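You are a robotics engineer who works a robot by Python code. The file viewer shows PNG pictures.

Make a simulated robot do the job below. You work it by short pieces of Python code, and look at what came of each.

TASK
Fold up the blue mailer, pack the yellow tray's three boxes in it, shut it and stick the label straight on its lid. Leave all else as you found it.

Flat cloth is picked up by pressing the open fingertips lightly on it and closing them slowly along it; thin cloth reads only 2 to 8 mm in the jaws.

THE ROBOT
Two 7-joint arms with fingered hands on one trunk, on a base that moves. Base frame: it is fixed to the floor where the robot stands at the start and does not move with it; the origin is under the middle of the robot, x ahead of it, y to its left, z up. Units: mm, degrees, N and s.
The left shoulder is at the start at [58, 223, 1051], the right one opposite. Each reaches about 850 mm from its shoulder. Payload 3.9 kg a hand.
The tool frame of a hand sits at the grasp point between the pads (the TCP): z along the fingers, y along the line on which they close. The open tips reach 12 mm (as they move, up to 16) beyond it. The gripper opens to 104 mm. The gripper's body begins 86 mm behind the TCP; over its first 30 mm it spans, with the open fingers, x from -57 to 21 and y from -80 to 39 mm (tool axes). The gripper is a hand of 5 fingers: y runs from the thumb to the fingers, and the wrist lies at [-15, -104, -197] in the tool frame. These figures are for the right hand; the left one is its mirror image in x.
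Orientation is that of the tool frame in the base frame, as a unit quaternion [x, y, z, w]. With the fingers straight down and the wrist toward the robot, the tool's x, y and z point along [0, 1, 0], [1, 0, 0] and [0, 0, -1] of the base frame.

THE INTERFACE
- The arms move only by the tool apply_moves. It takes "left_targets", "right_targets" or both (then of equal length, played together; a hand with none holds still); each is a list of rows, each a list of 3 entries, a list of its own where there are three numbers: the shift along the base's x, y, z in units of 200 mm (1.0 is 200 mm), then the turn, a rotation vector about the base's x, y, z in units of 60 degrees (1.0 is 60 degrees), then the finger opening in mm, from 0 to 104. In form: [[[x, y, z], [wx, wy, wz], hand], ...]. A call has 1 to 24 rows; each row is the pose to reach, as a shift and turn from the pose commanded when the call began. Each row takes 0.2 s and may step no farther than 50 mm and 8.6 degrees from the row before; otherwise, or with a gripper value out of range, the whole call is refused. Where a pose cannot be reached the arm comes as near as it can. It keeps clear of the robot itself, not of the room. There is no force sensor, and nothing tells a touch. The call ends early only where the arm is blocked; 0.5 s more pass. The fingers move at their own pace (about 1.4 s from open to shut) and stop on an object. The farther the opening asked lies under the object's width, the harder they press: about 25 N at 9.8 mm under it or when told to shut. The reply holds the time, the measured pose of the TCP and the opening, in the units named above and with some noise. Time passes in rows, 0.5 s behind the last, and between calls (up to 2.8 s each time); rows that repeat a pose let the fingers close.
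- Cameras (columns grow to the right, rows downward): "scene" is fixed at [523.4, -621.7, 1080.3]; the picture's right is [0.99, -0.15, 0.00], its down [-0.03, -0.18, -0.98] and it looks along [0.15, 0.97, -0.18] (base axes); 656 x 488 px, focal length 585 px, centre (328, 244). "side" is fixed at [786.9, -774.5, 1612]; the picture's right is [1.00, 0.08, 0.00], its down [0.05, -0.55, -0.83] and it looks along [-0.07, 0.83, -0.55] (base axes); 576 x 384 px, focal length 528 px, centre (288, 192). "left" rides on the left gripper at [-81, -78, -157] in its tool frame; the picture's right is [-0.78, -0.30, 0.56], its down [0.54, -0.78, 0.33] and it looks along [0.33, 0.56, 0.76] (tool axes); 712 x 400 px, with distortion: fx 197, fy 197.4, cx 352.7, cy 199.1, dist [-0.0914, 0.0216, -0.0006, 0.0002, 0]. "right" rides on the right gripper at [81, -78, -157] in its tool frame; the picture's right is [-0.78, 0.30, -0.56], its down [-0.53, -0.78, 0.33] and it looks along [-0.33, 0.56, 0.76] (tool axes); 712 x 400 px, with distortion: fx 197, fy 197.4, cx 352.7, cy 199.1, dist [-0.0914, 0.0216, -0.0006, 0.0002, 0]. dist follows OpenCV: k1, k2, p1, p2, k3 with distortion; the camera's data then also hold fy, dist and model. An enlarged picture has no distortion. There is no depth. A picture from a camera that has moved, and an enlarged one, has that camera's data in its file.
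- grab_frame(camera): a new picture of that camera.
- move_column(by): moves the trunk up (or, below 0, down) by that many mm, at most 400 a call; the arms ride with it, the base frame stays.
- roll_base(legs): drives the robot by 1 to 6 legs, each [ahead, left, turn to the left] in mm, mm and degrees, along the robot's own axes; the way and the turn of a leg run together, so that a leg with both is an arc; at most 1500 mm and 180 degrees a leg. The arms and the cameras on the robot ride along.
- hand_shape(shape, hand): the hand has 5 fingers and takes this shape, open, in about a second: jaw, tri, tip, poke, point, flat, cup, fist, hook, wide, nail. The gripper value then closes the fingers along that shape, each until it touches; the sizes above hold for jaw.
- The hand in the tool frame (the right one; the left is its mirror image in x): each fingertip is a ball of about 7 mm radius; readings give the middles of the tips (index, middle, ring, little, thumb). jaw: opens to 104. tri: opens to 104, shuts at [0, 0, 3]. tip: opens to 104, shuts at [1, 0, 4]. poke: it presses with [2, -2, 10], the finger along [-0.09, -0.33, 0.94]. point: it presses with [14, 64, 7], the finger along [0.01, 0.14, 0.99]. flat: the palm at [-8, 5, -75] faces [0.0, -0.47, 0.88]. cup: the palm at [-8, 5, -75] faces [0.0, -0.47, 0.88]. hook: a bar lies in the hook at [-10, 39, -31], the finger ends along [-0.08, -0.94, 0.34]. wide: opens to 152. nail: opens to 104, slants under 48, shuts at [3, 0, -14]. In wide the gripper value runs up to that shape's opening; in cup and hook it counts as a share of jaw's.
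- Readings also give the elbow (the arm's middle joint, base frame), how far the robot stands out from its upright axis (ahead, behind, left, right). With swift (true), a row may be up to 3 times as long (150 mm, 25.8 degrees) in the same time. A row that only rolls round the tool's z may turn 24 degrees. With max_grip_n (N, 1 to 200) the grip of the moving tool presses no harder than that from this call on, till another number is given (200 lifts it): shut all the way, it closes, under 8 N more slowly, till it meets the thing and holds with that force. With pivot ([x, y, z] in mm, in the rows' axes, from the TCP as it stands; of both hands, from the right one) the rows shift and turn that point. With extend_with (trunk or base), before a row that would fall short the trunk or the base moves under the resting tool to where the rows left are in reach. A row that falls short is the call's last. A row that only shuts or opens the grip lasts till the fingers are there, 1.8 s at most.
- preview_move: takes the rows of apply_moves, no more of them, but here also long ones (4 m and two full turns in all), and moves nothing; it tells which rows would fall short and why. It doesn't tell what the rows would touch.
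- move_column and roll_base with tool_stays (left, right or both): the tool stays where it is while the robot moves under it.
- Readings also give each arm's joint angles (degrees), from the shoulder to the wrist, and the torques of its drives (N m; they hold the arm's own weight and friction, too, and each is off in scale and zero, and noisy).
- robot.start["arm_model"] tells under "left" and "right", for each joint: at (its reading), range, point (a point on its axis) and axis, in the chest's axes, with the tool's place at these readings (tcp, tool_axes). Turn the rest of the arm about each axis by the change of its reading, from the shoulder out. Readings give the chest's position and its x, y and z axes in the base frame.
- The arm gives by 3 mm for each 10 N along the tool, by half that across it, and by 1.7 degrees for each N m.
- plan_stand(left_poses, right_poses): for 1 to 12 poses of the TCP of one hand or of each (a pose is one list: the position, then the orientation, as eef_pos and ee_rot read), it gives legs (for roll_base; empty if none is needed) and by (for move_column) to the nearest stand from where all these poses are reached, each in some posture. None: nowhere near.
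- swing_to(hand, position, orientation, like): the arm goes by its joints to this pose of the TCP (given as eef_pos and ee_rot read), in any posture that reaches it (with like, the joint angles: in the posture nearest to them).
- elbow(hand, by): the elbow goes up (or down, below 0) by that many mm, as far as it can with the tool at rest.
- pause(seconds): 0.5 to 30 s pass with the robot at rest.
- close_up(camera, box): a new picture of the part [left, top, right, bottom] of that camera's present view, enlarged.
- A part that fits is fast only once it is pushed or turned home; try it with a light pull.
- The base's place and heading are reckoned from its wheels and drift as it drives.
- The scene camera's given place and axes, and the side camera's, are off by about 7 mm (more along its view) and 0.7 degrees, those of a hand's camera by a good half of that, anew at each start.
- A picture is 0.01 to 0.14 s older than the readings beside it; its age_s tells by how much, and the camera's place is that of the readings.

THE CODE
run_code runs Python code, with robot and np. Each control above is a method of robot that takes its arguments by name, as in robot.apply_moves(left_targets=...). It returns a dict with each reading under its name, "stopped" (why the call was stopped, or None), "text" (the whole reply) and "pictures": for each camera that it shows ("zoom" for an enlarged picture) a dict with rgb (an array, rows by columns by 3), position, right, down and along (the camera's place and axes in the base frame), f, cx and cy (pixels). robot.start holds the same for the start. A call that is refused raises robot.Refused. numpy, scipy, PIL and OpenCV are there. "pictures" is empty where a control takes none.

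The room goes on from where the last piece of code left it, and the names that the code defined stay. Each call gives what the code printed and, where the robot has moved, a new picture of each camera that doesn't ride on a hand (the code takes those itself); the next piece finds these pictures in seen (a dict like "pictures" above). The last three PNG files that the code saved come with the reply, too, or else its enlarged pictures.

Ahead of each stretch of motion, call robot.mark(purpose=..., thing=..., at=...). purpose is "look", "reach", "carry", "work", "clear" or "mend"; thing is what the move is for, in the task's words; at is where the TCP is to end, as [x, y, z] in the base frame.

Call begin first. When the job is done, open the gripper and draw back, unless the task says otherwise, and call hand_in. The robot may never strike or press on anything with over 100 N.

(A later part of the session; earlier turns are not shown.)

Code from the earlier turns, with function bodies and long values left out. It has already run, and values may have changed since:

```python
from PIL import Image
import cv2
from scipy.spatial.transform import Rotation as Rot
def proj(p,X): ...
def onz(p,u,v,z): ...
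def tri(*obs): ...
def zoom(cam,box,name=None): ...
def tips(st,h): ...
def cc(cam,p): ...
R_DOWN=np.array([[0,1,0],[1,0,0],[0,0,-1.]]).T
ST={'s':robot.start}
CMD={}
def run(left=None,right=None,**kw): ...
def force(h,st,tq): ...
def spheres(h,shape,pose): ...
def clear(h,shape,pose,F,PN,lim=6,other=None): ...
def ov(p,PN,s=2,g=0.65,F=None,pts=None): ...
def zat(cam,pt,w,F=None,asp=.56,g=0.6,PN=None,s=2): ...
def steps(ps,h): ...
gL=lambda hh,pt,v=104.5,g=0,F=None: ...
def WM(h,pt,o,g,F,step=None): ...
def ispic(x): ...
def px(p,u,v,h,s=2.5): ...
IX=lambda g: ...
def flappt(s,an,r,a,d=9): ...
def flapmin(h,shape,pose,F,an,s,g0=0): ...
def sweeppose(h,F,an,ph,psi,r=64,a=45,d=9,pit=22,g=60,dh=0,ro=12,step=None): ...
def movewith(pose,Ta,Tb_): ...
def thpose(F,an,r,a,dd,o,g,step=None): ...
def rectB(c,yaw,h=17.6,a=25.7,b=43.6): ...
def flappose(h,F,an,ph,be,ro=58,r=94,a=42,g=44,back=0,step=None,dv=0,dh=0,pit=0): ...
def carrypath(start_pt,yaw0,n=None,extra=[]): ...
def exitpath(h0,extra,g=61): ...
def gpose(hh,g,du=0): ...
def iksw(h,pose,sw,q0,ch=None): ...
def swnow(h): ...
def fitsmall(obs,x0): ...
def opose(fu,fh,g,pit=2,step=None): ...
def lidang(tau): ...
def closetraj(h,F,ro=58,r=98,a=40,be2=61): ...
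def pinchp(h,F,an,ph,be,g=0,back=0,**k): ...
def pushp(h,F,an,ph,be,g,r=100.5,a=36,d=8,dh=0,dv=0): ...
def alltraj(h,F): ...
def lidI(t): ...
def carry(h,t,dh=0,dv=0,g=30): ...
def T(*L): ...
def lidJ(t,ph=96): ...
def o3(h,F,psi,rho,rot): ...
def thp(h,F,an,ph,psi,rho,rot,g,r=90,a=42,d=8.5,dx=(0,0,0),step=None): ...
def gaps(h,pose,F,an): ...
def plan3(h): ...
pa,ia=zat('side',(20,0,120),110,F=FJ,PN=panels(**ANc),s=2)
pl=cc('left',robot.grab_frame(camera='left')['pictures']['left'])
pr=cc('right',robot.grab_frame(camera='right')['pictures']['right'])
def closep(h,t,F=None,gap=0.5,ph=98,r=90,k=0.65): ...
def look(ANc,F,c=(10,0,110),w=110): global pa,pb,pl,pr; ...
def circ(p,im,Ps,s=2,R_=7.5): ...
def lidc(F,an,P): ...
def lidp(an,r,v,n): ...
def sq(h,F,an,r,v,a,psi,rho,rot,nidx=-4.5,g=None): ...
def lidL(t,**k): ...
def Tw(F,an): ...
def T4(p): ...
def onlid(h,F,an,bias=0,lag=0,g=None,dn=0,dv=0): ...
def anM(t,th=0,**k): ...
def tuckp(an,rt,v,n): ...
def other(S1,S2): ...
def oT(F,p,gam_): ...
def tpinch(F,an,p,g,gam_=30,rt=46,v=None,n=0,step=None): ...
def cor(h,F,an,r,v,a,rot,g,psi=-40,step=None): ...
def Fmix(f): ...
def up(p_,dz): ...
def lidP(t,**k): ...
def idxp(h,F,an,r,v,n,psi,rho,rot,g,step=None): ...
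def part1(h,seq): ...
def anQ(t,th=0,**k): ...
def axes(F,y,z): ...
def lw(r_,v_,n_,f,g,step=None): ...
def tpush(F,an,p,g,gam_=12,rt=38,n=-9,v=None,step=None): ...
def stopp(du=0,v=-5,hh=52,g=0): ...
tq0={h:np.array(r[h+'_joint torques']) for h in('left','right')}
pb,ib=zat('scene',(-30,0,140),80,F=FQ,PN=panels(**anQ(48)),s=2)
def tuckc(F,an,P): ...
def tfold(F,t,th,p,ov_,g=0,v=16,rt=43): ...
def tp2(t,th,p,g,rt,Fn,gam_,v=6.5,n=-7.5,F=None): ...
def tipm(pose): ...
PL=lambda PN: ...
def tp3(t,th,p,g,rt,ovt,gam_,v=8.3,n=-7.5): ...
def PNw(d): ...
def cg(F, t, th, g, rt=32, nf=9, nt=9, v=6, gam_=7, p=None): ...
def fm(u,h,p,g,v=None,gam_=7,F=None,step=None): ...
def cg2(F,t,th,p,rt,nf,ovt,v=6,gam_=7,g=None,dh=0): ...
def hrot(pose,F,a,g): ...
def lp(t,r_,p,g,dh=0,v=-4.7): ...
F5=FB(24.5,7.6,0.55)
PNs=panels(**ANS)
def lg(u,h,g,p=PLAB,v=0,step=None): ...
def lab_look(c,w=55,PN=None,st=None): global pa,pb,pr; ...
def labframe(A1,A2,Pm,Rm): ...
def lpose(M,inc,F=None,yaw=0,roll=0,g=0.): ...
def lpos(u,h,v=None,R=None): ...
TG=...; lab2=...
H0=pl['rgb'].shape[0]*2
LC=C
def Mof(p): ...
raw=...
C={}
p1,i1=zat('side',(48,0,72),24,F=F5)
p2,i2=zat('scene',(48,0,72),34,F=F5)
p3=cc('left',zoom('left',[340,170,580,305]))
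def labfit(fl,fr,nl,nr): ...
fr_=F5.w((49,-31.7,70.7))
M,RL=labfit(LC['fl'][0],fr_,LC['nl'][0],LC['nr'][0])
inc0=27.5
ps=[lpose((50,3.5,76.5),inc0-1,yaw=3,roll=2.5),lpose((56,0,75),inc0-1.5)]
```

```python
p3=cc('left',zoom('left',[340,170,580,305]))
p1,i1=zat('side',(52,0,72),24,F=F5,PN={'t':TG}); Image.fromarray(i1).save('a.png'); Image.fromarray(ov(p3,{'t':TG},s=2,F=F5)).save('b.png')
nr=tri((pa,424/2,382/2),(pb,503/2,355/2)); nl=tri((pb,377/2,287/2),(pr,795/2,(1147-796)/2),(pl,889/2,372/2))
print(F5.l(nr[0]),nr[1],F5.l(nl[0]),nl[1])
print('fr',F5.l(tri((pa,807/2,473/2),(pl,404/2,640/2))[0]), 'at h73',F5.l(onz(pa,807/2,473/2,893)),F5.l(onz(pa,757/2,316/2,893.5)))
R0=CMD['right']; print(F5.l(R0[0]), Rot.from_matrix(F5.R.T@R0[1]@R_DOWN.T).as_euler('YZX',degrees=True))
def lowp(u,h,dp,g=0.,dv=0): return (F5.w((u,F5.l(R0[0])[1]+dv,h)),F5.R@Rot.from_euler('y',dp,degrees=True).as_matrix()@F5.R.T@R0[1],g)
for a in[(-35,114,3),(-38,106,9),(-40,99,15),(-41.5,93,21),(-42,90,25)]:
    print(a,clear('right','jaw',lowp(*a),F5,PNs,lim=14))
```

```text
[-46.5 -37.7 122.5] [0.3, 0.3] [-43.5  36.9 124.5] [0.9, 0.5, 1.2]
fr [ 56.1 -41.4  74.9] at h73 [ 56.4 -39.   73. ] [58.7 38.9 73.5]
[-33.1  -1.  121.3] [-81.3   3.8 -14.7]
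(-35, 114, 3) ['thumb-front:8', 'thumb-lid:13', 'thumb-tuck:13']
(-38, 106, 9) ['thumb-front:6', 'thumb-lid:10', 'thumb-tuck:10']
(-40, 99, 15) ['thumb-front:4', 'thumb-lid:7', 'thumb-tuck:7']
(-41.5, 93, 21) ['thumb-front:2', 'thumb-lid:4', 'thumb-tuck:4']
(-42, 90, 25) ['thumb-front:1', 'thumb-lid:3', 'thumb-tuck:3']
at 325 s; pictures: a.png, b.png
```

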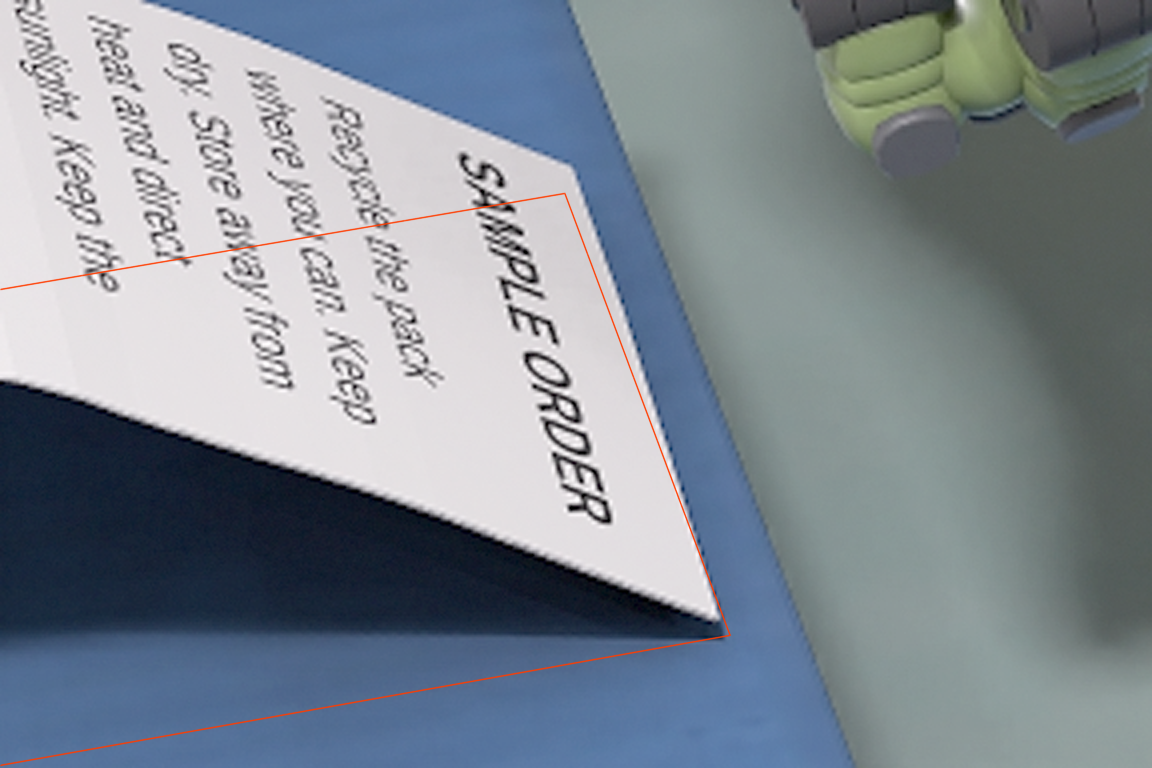

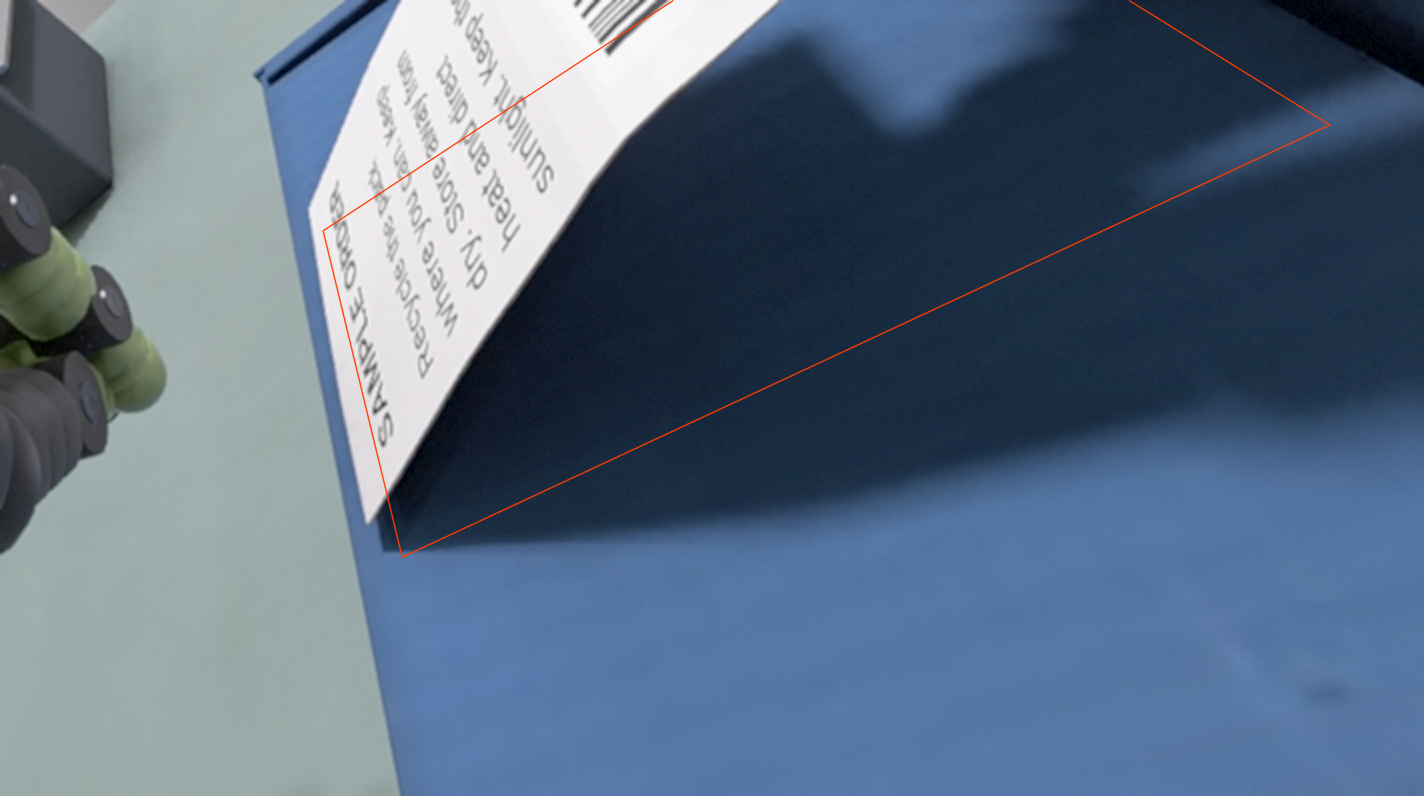

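```python
def yawabout(p,a,c=(5,0,70)):
    Q=Rot.from_euler('z',a,degrees=True).as_matrix(); c=F5.w(c); return (c+Q@(p[0]-c),Q@p[1],p[2])
psR=[yawabout(lowp(-34.5,115.5,2.5),0.8),yawabout(lowp(-37.5,107.5,8),1.2),yawabout(lowp(-39.7,100.5,14),1.2),yawabout(lowp(-41,95,19),1.2)]
psL=[lpos(74,105,-5.5),lpos(62,105,-6.5),lpos(50,102,-7.5),lpos(43,97,-7.8)]
print([other(spheres('right','jaw',a),spheres('left','wide',b)) for a,b in zip(psR,psL)])
robot.mark(purpose='carry',thing='the label',at=psR[-1][0].round(0).tolist())
r=run(psL,psR,max_grip_n=10)
print([F5.l(P).round(1) for P in tips(r,'left')]); print([F5.l(P).round(1) for P in tips(r,'right')])
lab2()
```

```text
[84, 76, 67, 61]
rows 4
left tcp [74.   9.5 99.3] err [1.3 0.7 1.4] rot [-0.1  0.1  0. ] grip 0.0 q [58, 27, -57, 75, 107, -53, -67] elb [-197.  355.  214.]
right tcp [-17.2   4.1  94.1] err [-0.8 -1.1 -0.9] rot [-0.1 -0.2  0.1] grip 1.4 q [2, -2, -49, 101, -95, -55, 72] elb [-438. -197.   43.]
[array([44. , -1.1, 95.9]), array([ 60.5,  -4.4, 100. ]), array([ 76.4,  -0.6, 104.7]), array([ 89. ,   5.6, 117.5]), array([ 52.1,  -1. , 101.2])]
[array([-35.3,   5.1,  97.1]), array([-38.1, -12.7,  99.3]), array([-104.6,  -11.6,  122.8]), array([-111.5,  -22.8,  126.3]), array([-42.5,  -3.5,  88.9])]
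at 327 s; pictures: scene, side, a.png, b.png, c.png
```

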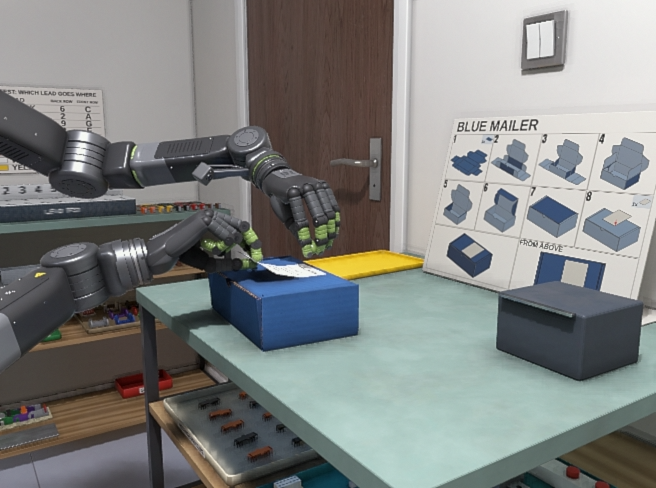

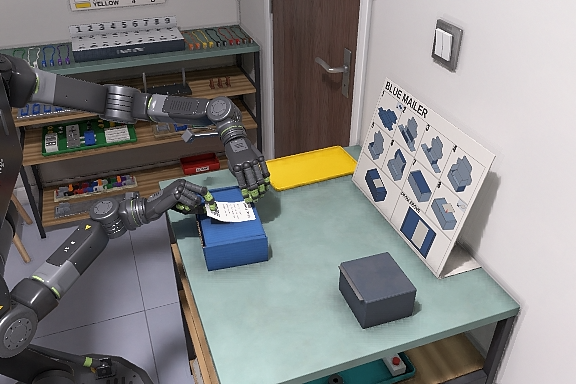

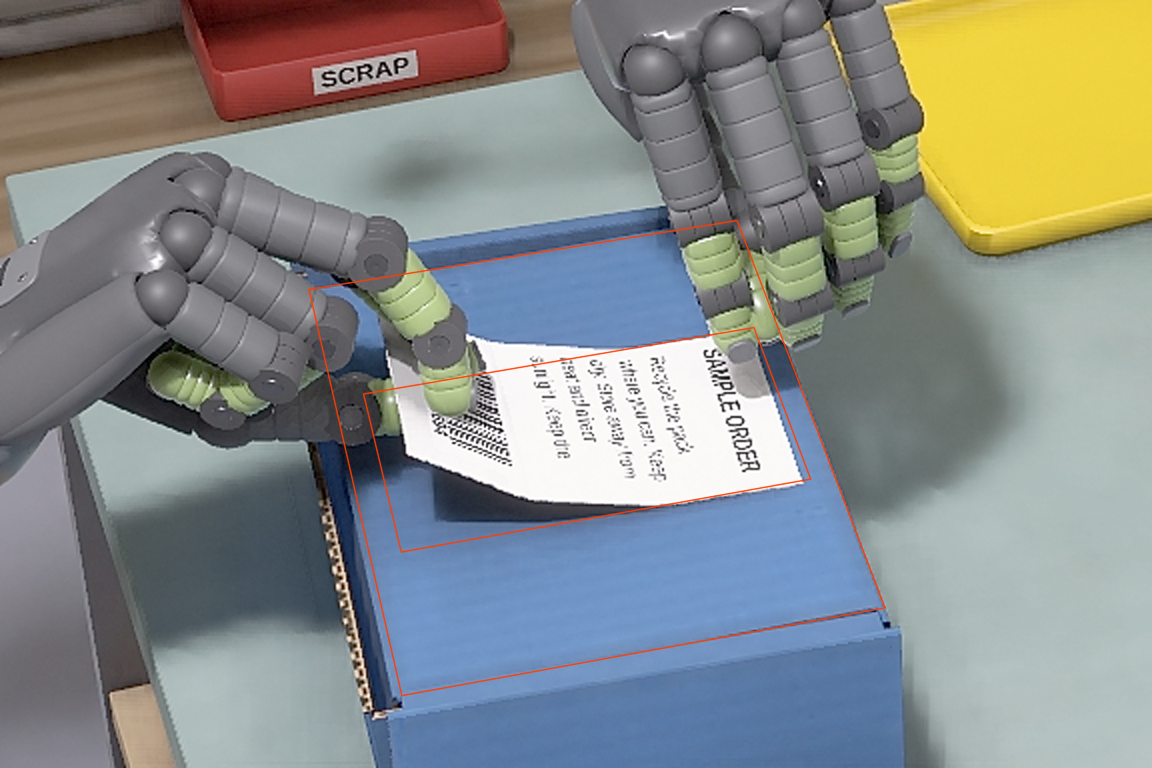

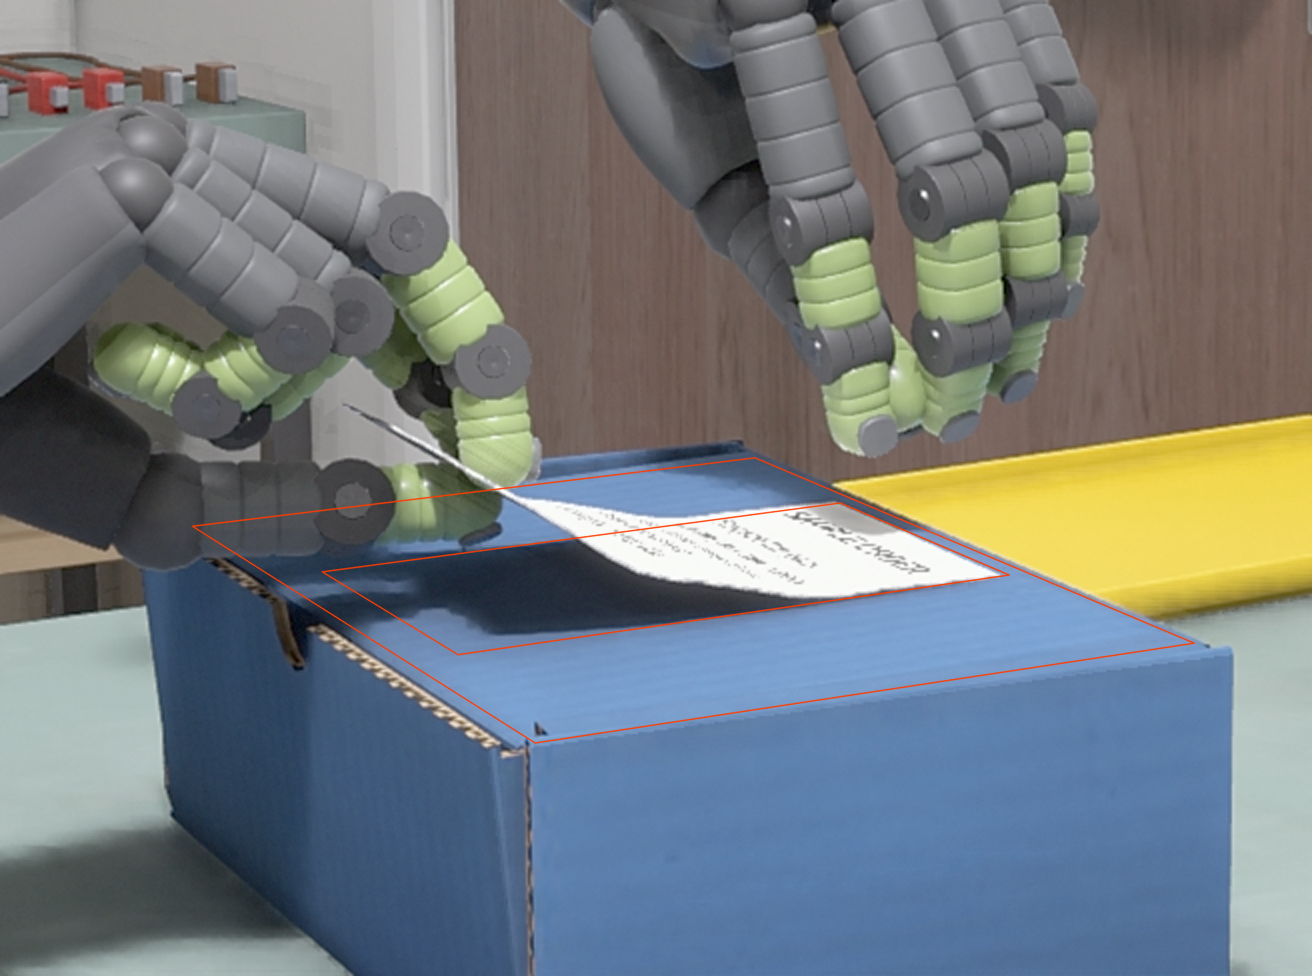

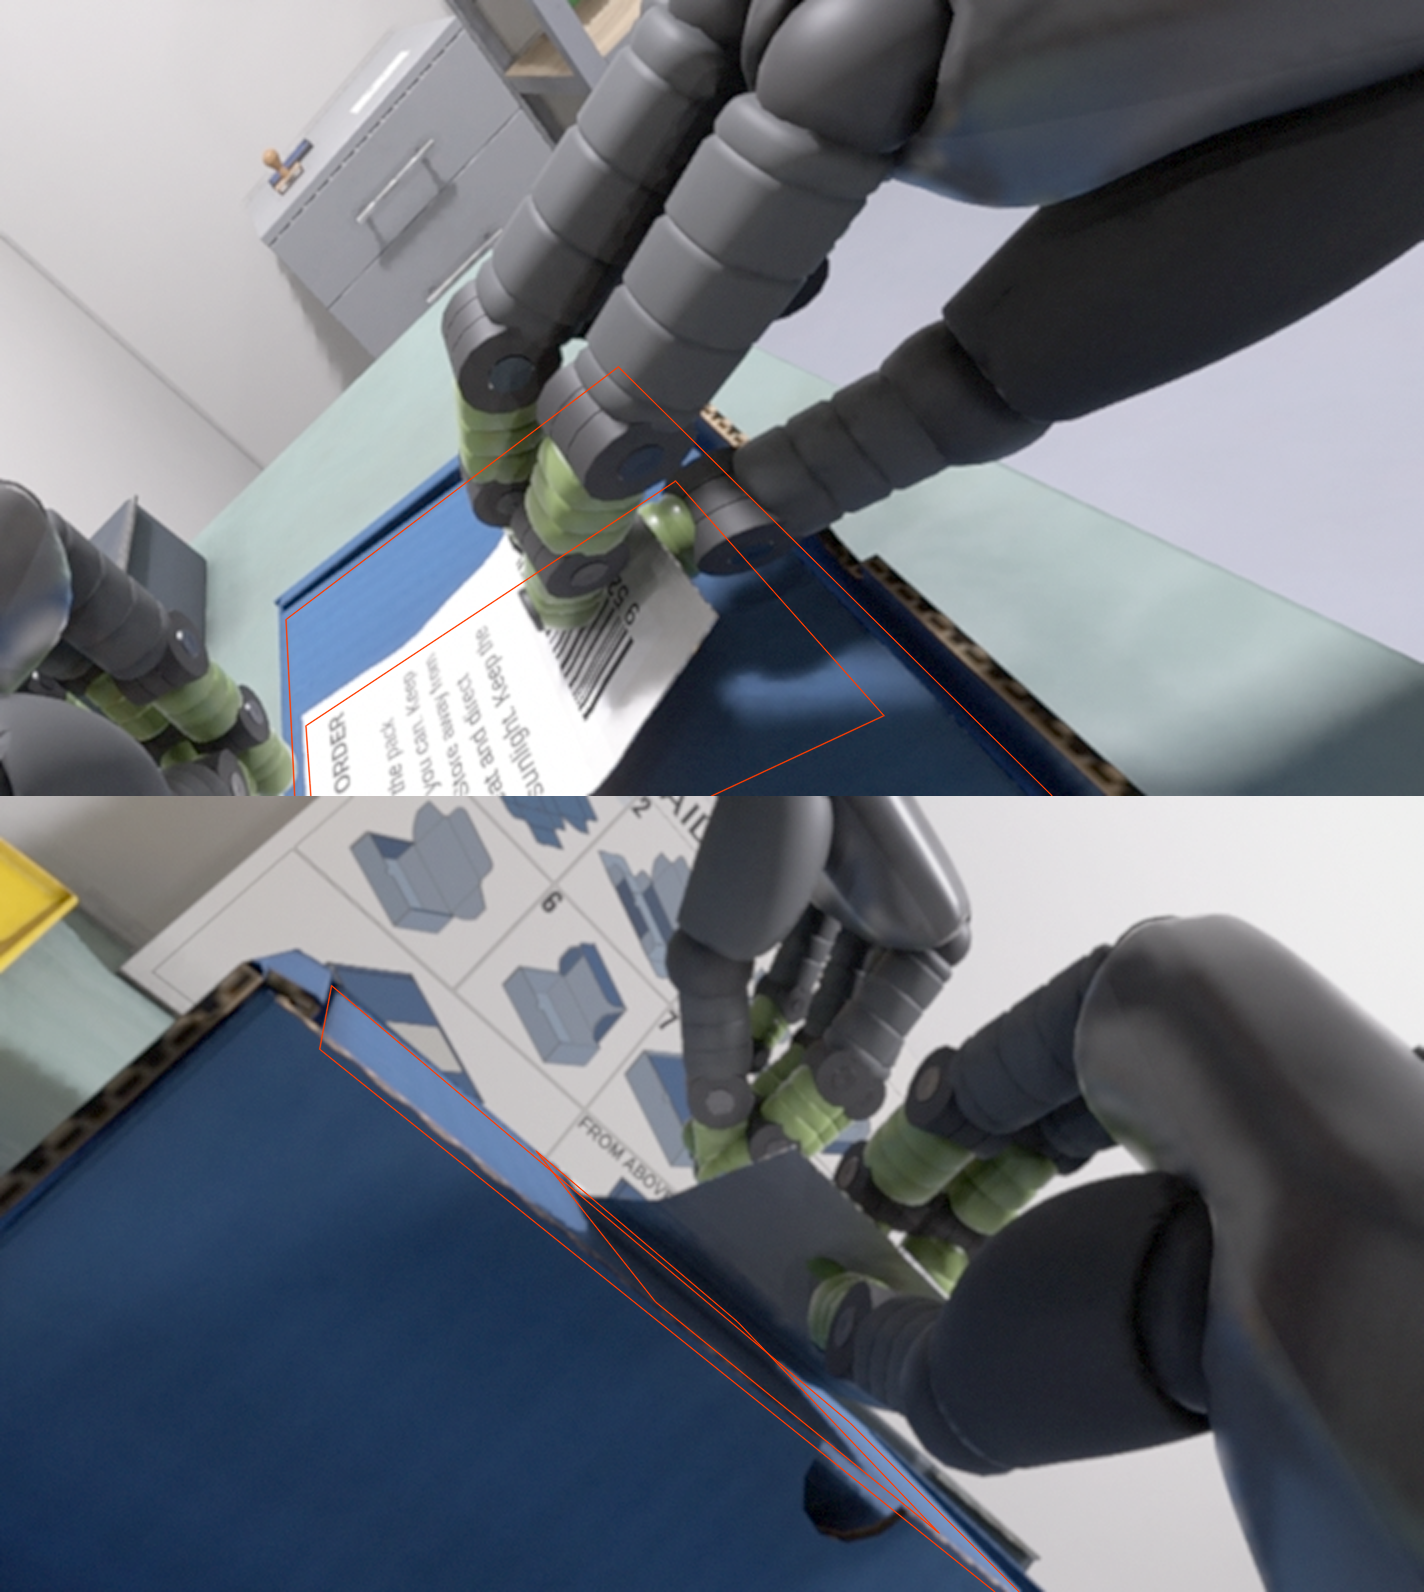

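```python
p1,_=zat('side',(25,0,71),45,F=F5)
def rect(p,F,u0,u1,v0,v1,s=5,hf=lambda u:70.5+(u-64.5)*0.02):
    U,V=np.meshgrid(np.arange(u1,u0,-1/s),np.arange(v1,v0,-1/s),indexing='ij')
    q=proj(p,F.w(np.c_[U.ravel(),V.ravel(),hf(U.ravel())])).reshape(U.shape+(2,)).astype(np.float32)
    return cv2.remap(np.ascontiguousarray(p['rgb']),q[...,0],q[...,1],cv2.INTER_CUBIC)
p2,_=zat('side',(0,0,71),72,F=F5)
im=rect(p2,F5,-80,80,-120,120)
for u in(-57.2,57.2,-65.5,64.5): cv2.line(im,(0,int((80-u)*5)),(1200,int((80-u)*5)),(255,0,0),1)
for v in(-38.2,38.2,-97.5,97.5): cv2.line(im,(int((120-v)*5),0),(int((120-v)*5),800),(255,0,0),1)
Image.fromarray(im).save('a.png')
```

```text
at 327 s; pictures: a.png
```

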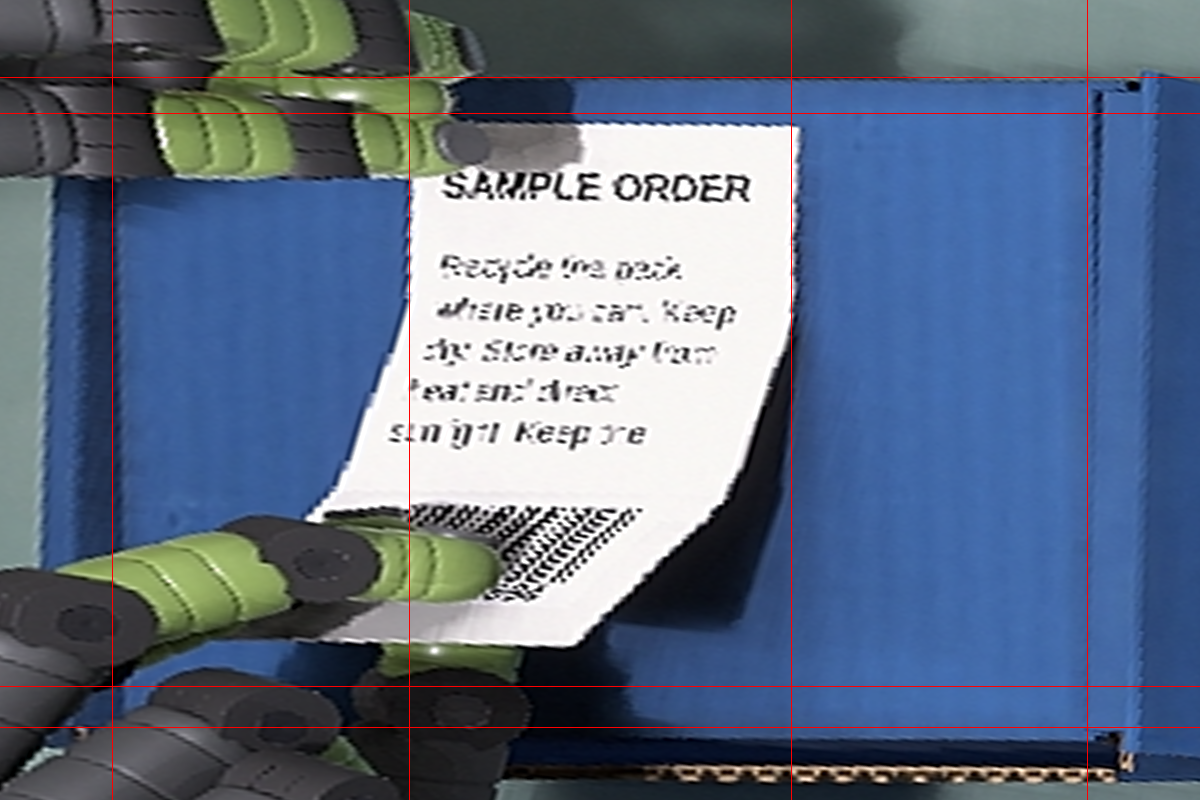

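```python
psL=[lpos(43,87,-7.8),lpos(43,79.5,-7.8),lpos(43,75,-7.8),lpos(43,75,-7.8)]
robot.mark(purpose='work',thing='the label',at=psL[-1][0].round(0).tolist())
r=run(psL,None)
print([F5.l(P).round(1) for P in tips(r,'left')],force('left',r,tq0['left']))
R0=CMD['right']; th0=R0[0]+R0[1]@[0,-6,2]
def thp(du,dh,dp,g):
    Rw=F5.R@Rot.from_euler('y',dp,degrees=True).as_matrix()@F5.R.T@R0[1]
    return (th0+F5.R@[du,0,dh]-Rw@[0,-g/2-7,2],Rw,float(g))
psR=[thp(0,0.5,0,10),thp(-3,1,1,22),thp(-16,1.5,4,30),thp(-38,3,10,36),thp(-60,8,17,42)]
print([clear('right','jaw',p,F5,PNs,lim=6) for p in psR],steps(psR,'right'))
robot.mark(purpose='clear',thing='the label',at=psR[-1][0].round(0).tolist())
r=run(None,psR,max_grip_n=26)
lab2()
```

```text
rows 4
left tcp [73.4  8.6 80.6] err [ 0.6 -0.2  4.7] rot [-0.5 -0.1  0.2] grip 0.0 q [56, 26, -57, 73, 107, -53, -70] elb [-202.  351.  205.]
[array([43.4, -1.9, 77.2]), array([59.9, -5.2, 81.4]), array([75.7, -1.3, 86.1]), array([88.3,  5. , 98.9]), array([51.5, -1.8, 82.5])] [-1.3 -1.2  6.8]
[[], [], [], [], []] (np.float64(18.376596376877416), np.float64(7.0000000000000036))
rows 5
right tcp [-59.6   6.7 116.7] err [-0.4  0.2 -1.3] rot [ 0.  -0.6  0.1] grip 46.8 q [3, -2, -54, 117, -70, -68, 43] elb [-438. -196.   44.]
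at 330 s; pictures: scene, side, a.png, b.png, c.png
```

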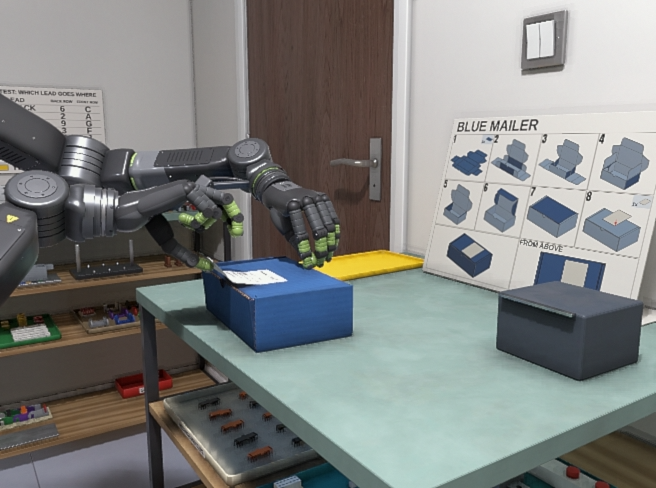

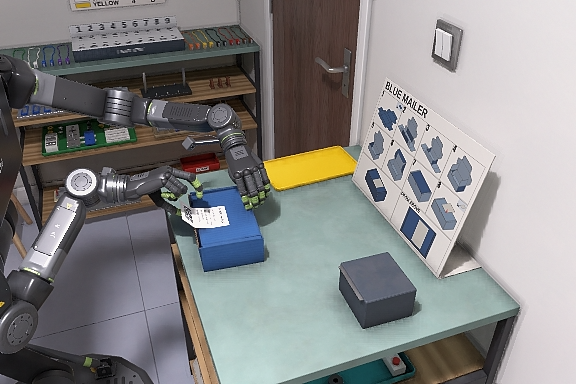

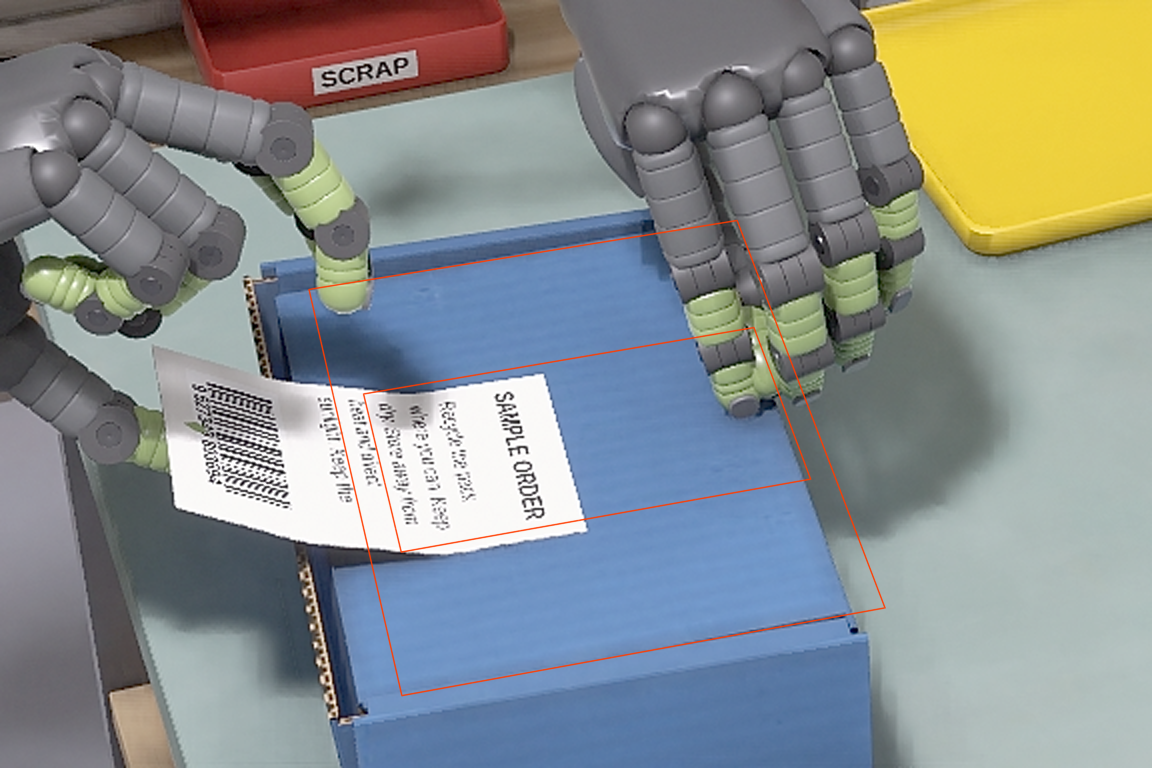

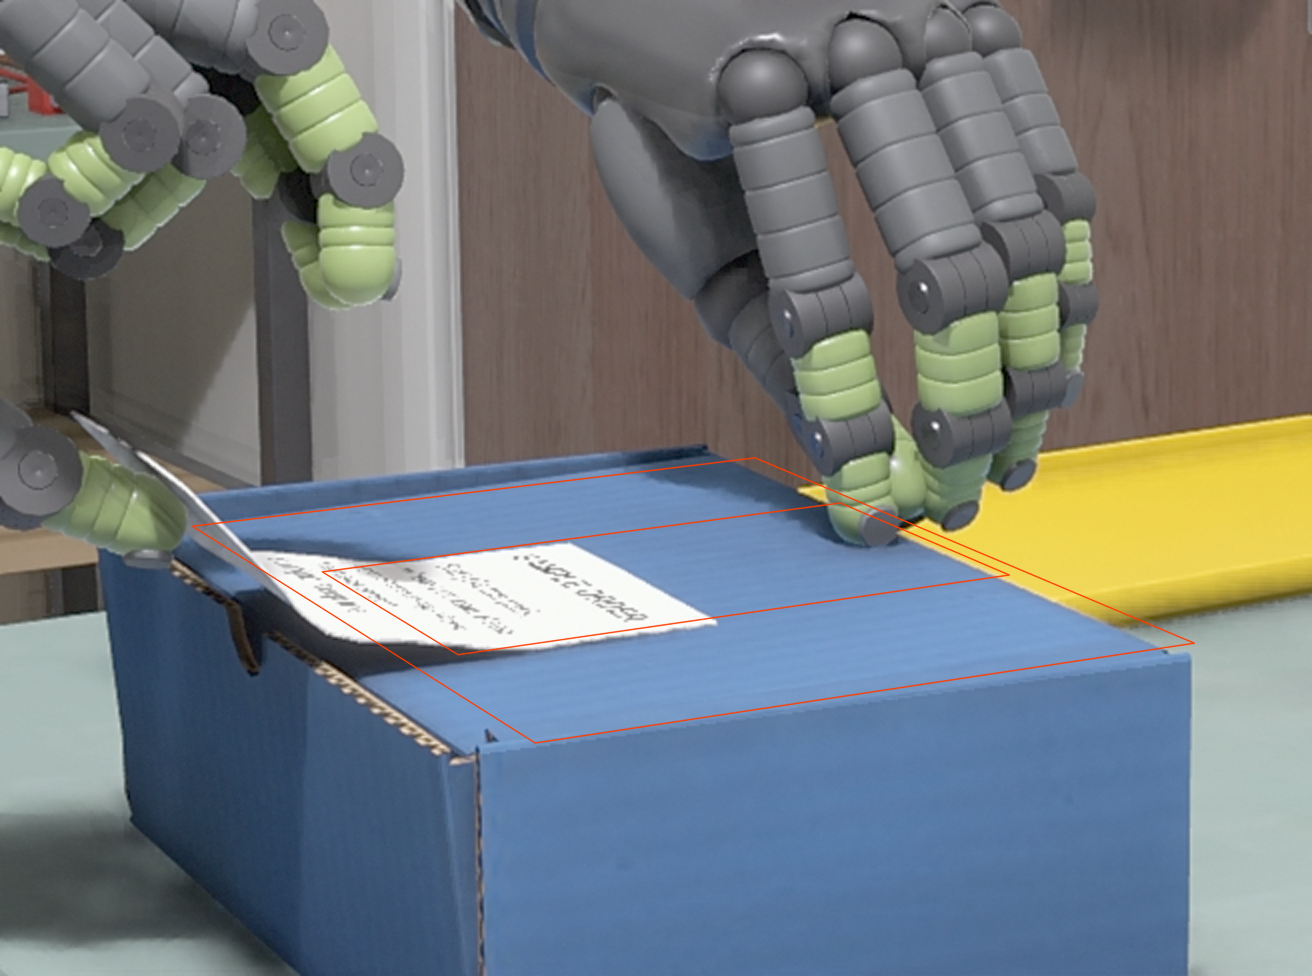

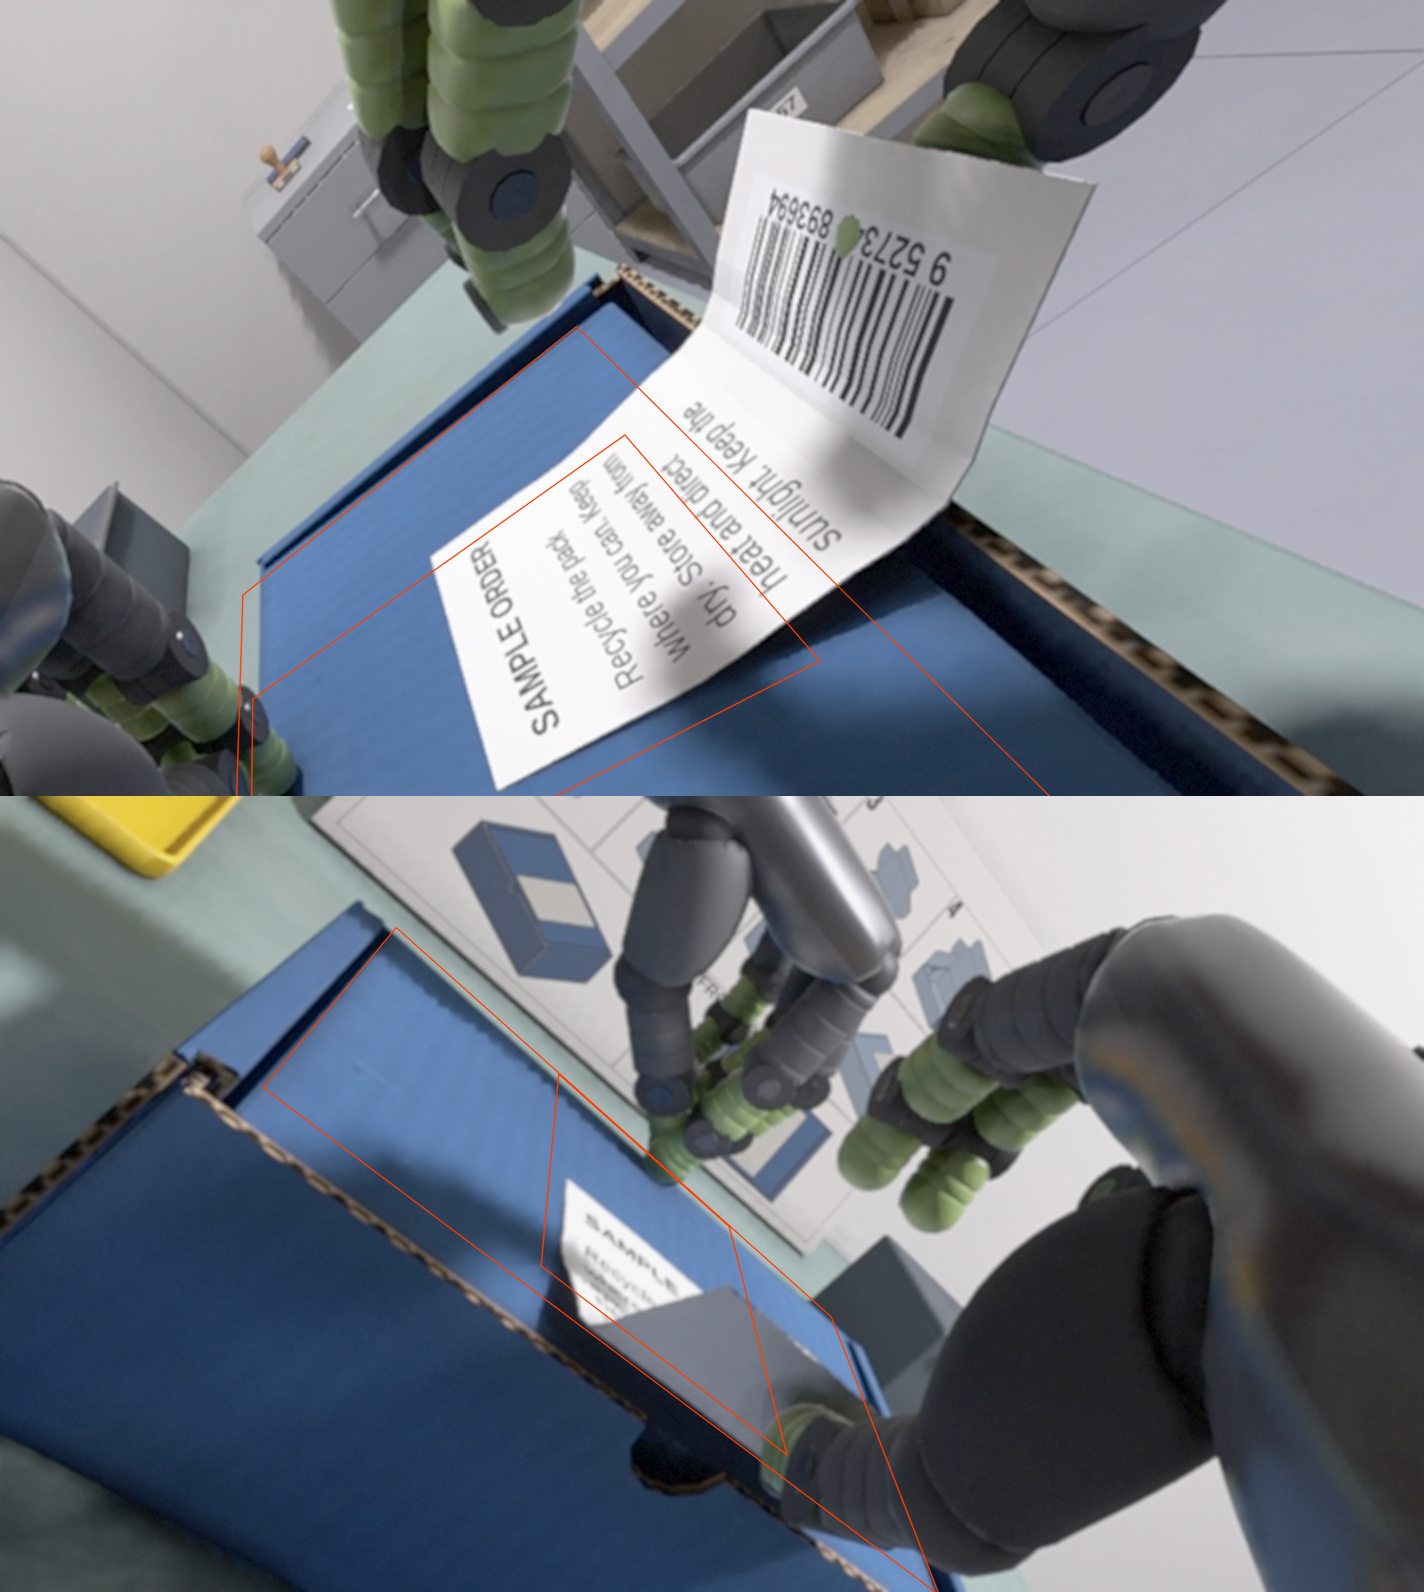

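```python
print(ST['s']['text'][:1500])
print([F5.l(P).round(1) for P in tips(ST['s'],'right')],np.array(ST['s']['right_fingertips']).round(1))
print([F5.l(P).round(1) for P in tips(ST['s'],'left')],force('left',ST['s'],tq0['left']))
p1,i1=zat('scene',(-85,0,88),36,F=F5); Image.fromarray(i1).save('a.png')
p2,i2=zat('side',(-85,0,88),32,F=F5); Image.fromarray(i2).save('b.png')
p3=cc('right',zoom('right',[280,215,380,271])); Image.fromarray(ov(p3,{},s=2,F=F5)).save('c.png')
```

```text
time_s: 329.4
left_eef_pos: [619.3, 216.9, 900.4]
left_ee_rot: [0.953, 0.193, 0.112, 0.204]
left_grip_width: 0.0
left_shape: wide
left_fingertips: [[-6.1, 0.7, 3.2], [10.5, 5.8, 3.5], [27.1, 4.6, 0.2], [41.8, 4.6, -11.9], [2.6, 3.0, -0.3]]
left_joint angles: [56.3, 26.4, -56.8, 72.6, 107.1, -52.7, -70.0]
left_joint torques: [13.82, 2.63, 2.88, 2.69, -0.08, 0.0, 0.08]
left_elbow: [247.4, 449.2, 1023.2]
right_eef_pos: [494.4, 171.3, 936.7]
right_ee_rot: [0.533, 0.74, 0.249, 0.326]
right_grip_width: 46.8
right_shape: tri
right_fingertips: [[9.5, 27.6, 4.1], [-8.6, 28.1, 4.2], [-24.8, -7.1, -57.7], [-36.8, -7.7, -66.5], [0.0, -36.0, 2.4]]
right_joint angles: [2.8, -2.5, -54.0, 116.7, -70.1, -68.2, 42.6]
right_joint torques: [6.16, -6.28, 0.67, 5.23, -0.91, 0.59, 0.12]
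right_elbow: [204.3, -144.9, 864.1]
right joints allow a turn about the tool's z of: [0.0, -270.0]
trunk travel left (down, up): [-305.0, 86.0]
robot x, y, heading: [106.8, 26.5, 18.9]
stands out: [600.0, 365.0, 435.0, 285.0]
chest position: [84.7, 22.4, 1190.6]
chest axes: [[0.9456, 0.324, -0.0279], [-0.3242, 0.946, -0.0011], [0.026, 0.0101, 0.9996]]
[array([-61. ,  10.3, 131.7]), array([-62.7,  -7.3, 135.9]), array([-133. ,  -11.2,  155.3]), array([-141. ,  -20.8,  163.3]), array([-107.4,   -3.4,   89.3])] [[  9.5  27.6   4.1]
 [ -8.6  28.1   4.2]
 [-24.8  -7.1 -57.7]
 [-36.8  -7.7 -66.5]
 [  0.  -36.    2.4]]
[array([43.3, -2.1, 77. ]), array([59.8, -5.5, 81.2]), array([75.7, -1.6, 85.9]), array([88.3,  4.8, 98.6]), array([51.4, -2. , 82.3])] [-1.7 -0.   7.9]
at 330 s; pictures: a.png, b.png, c.png
```

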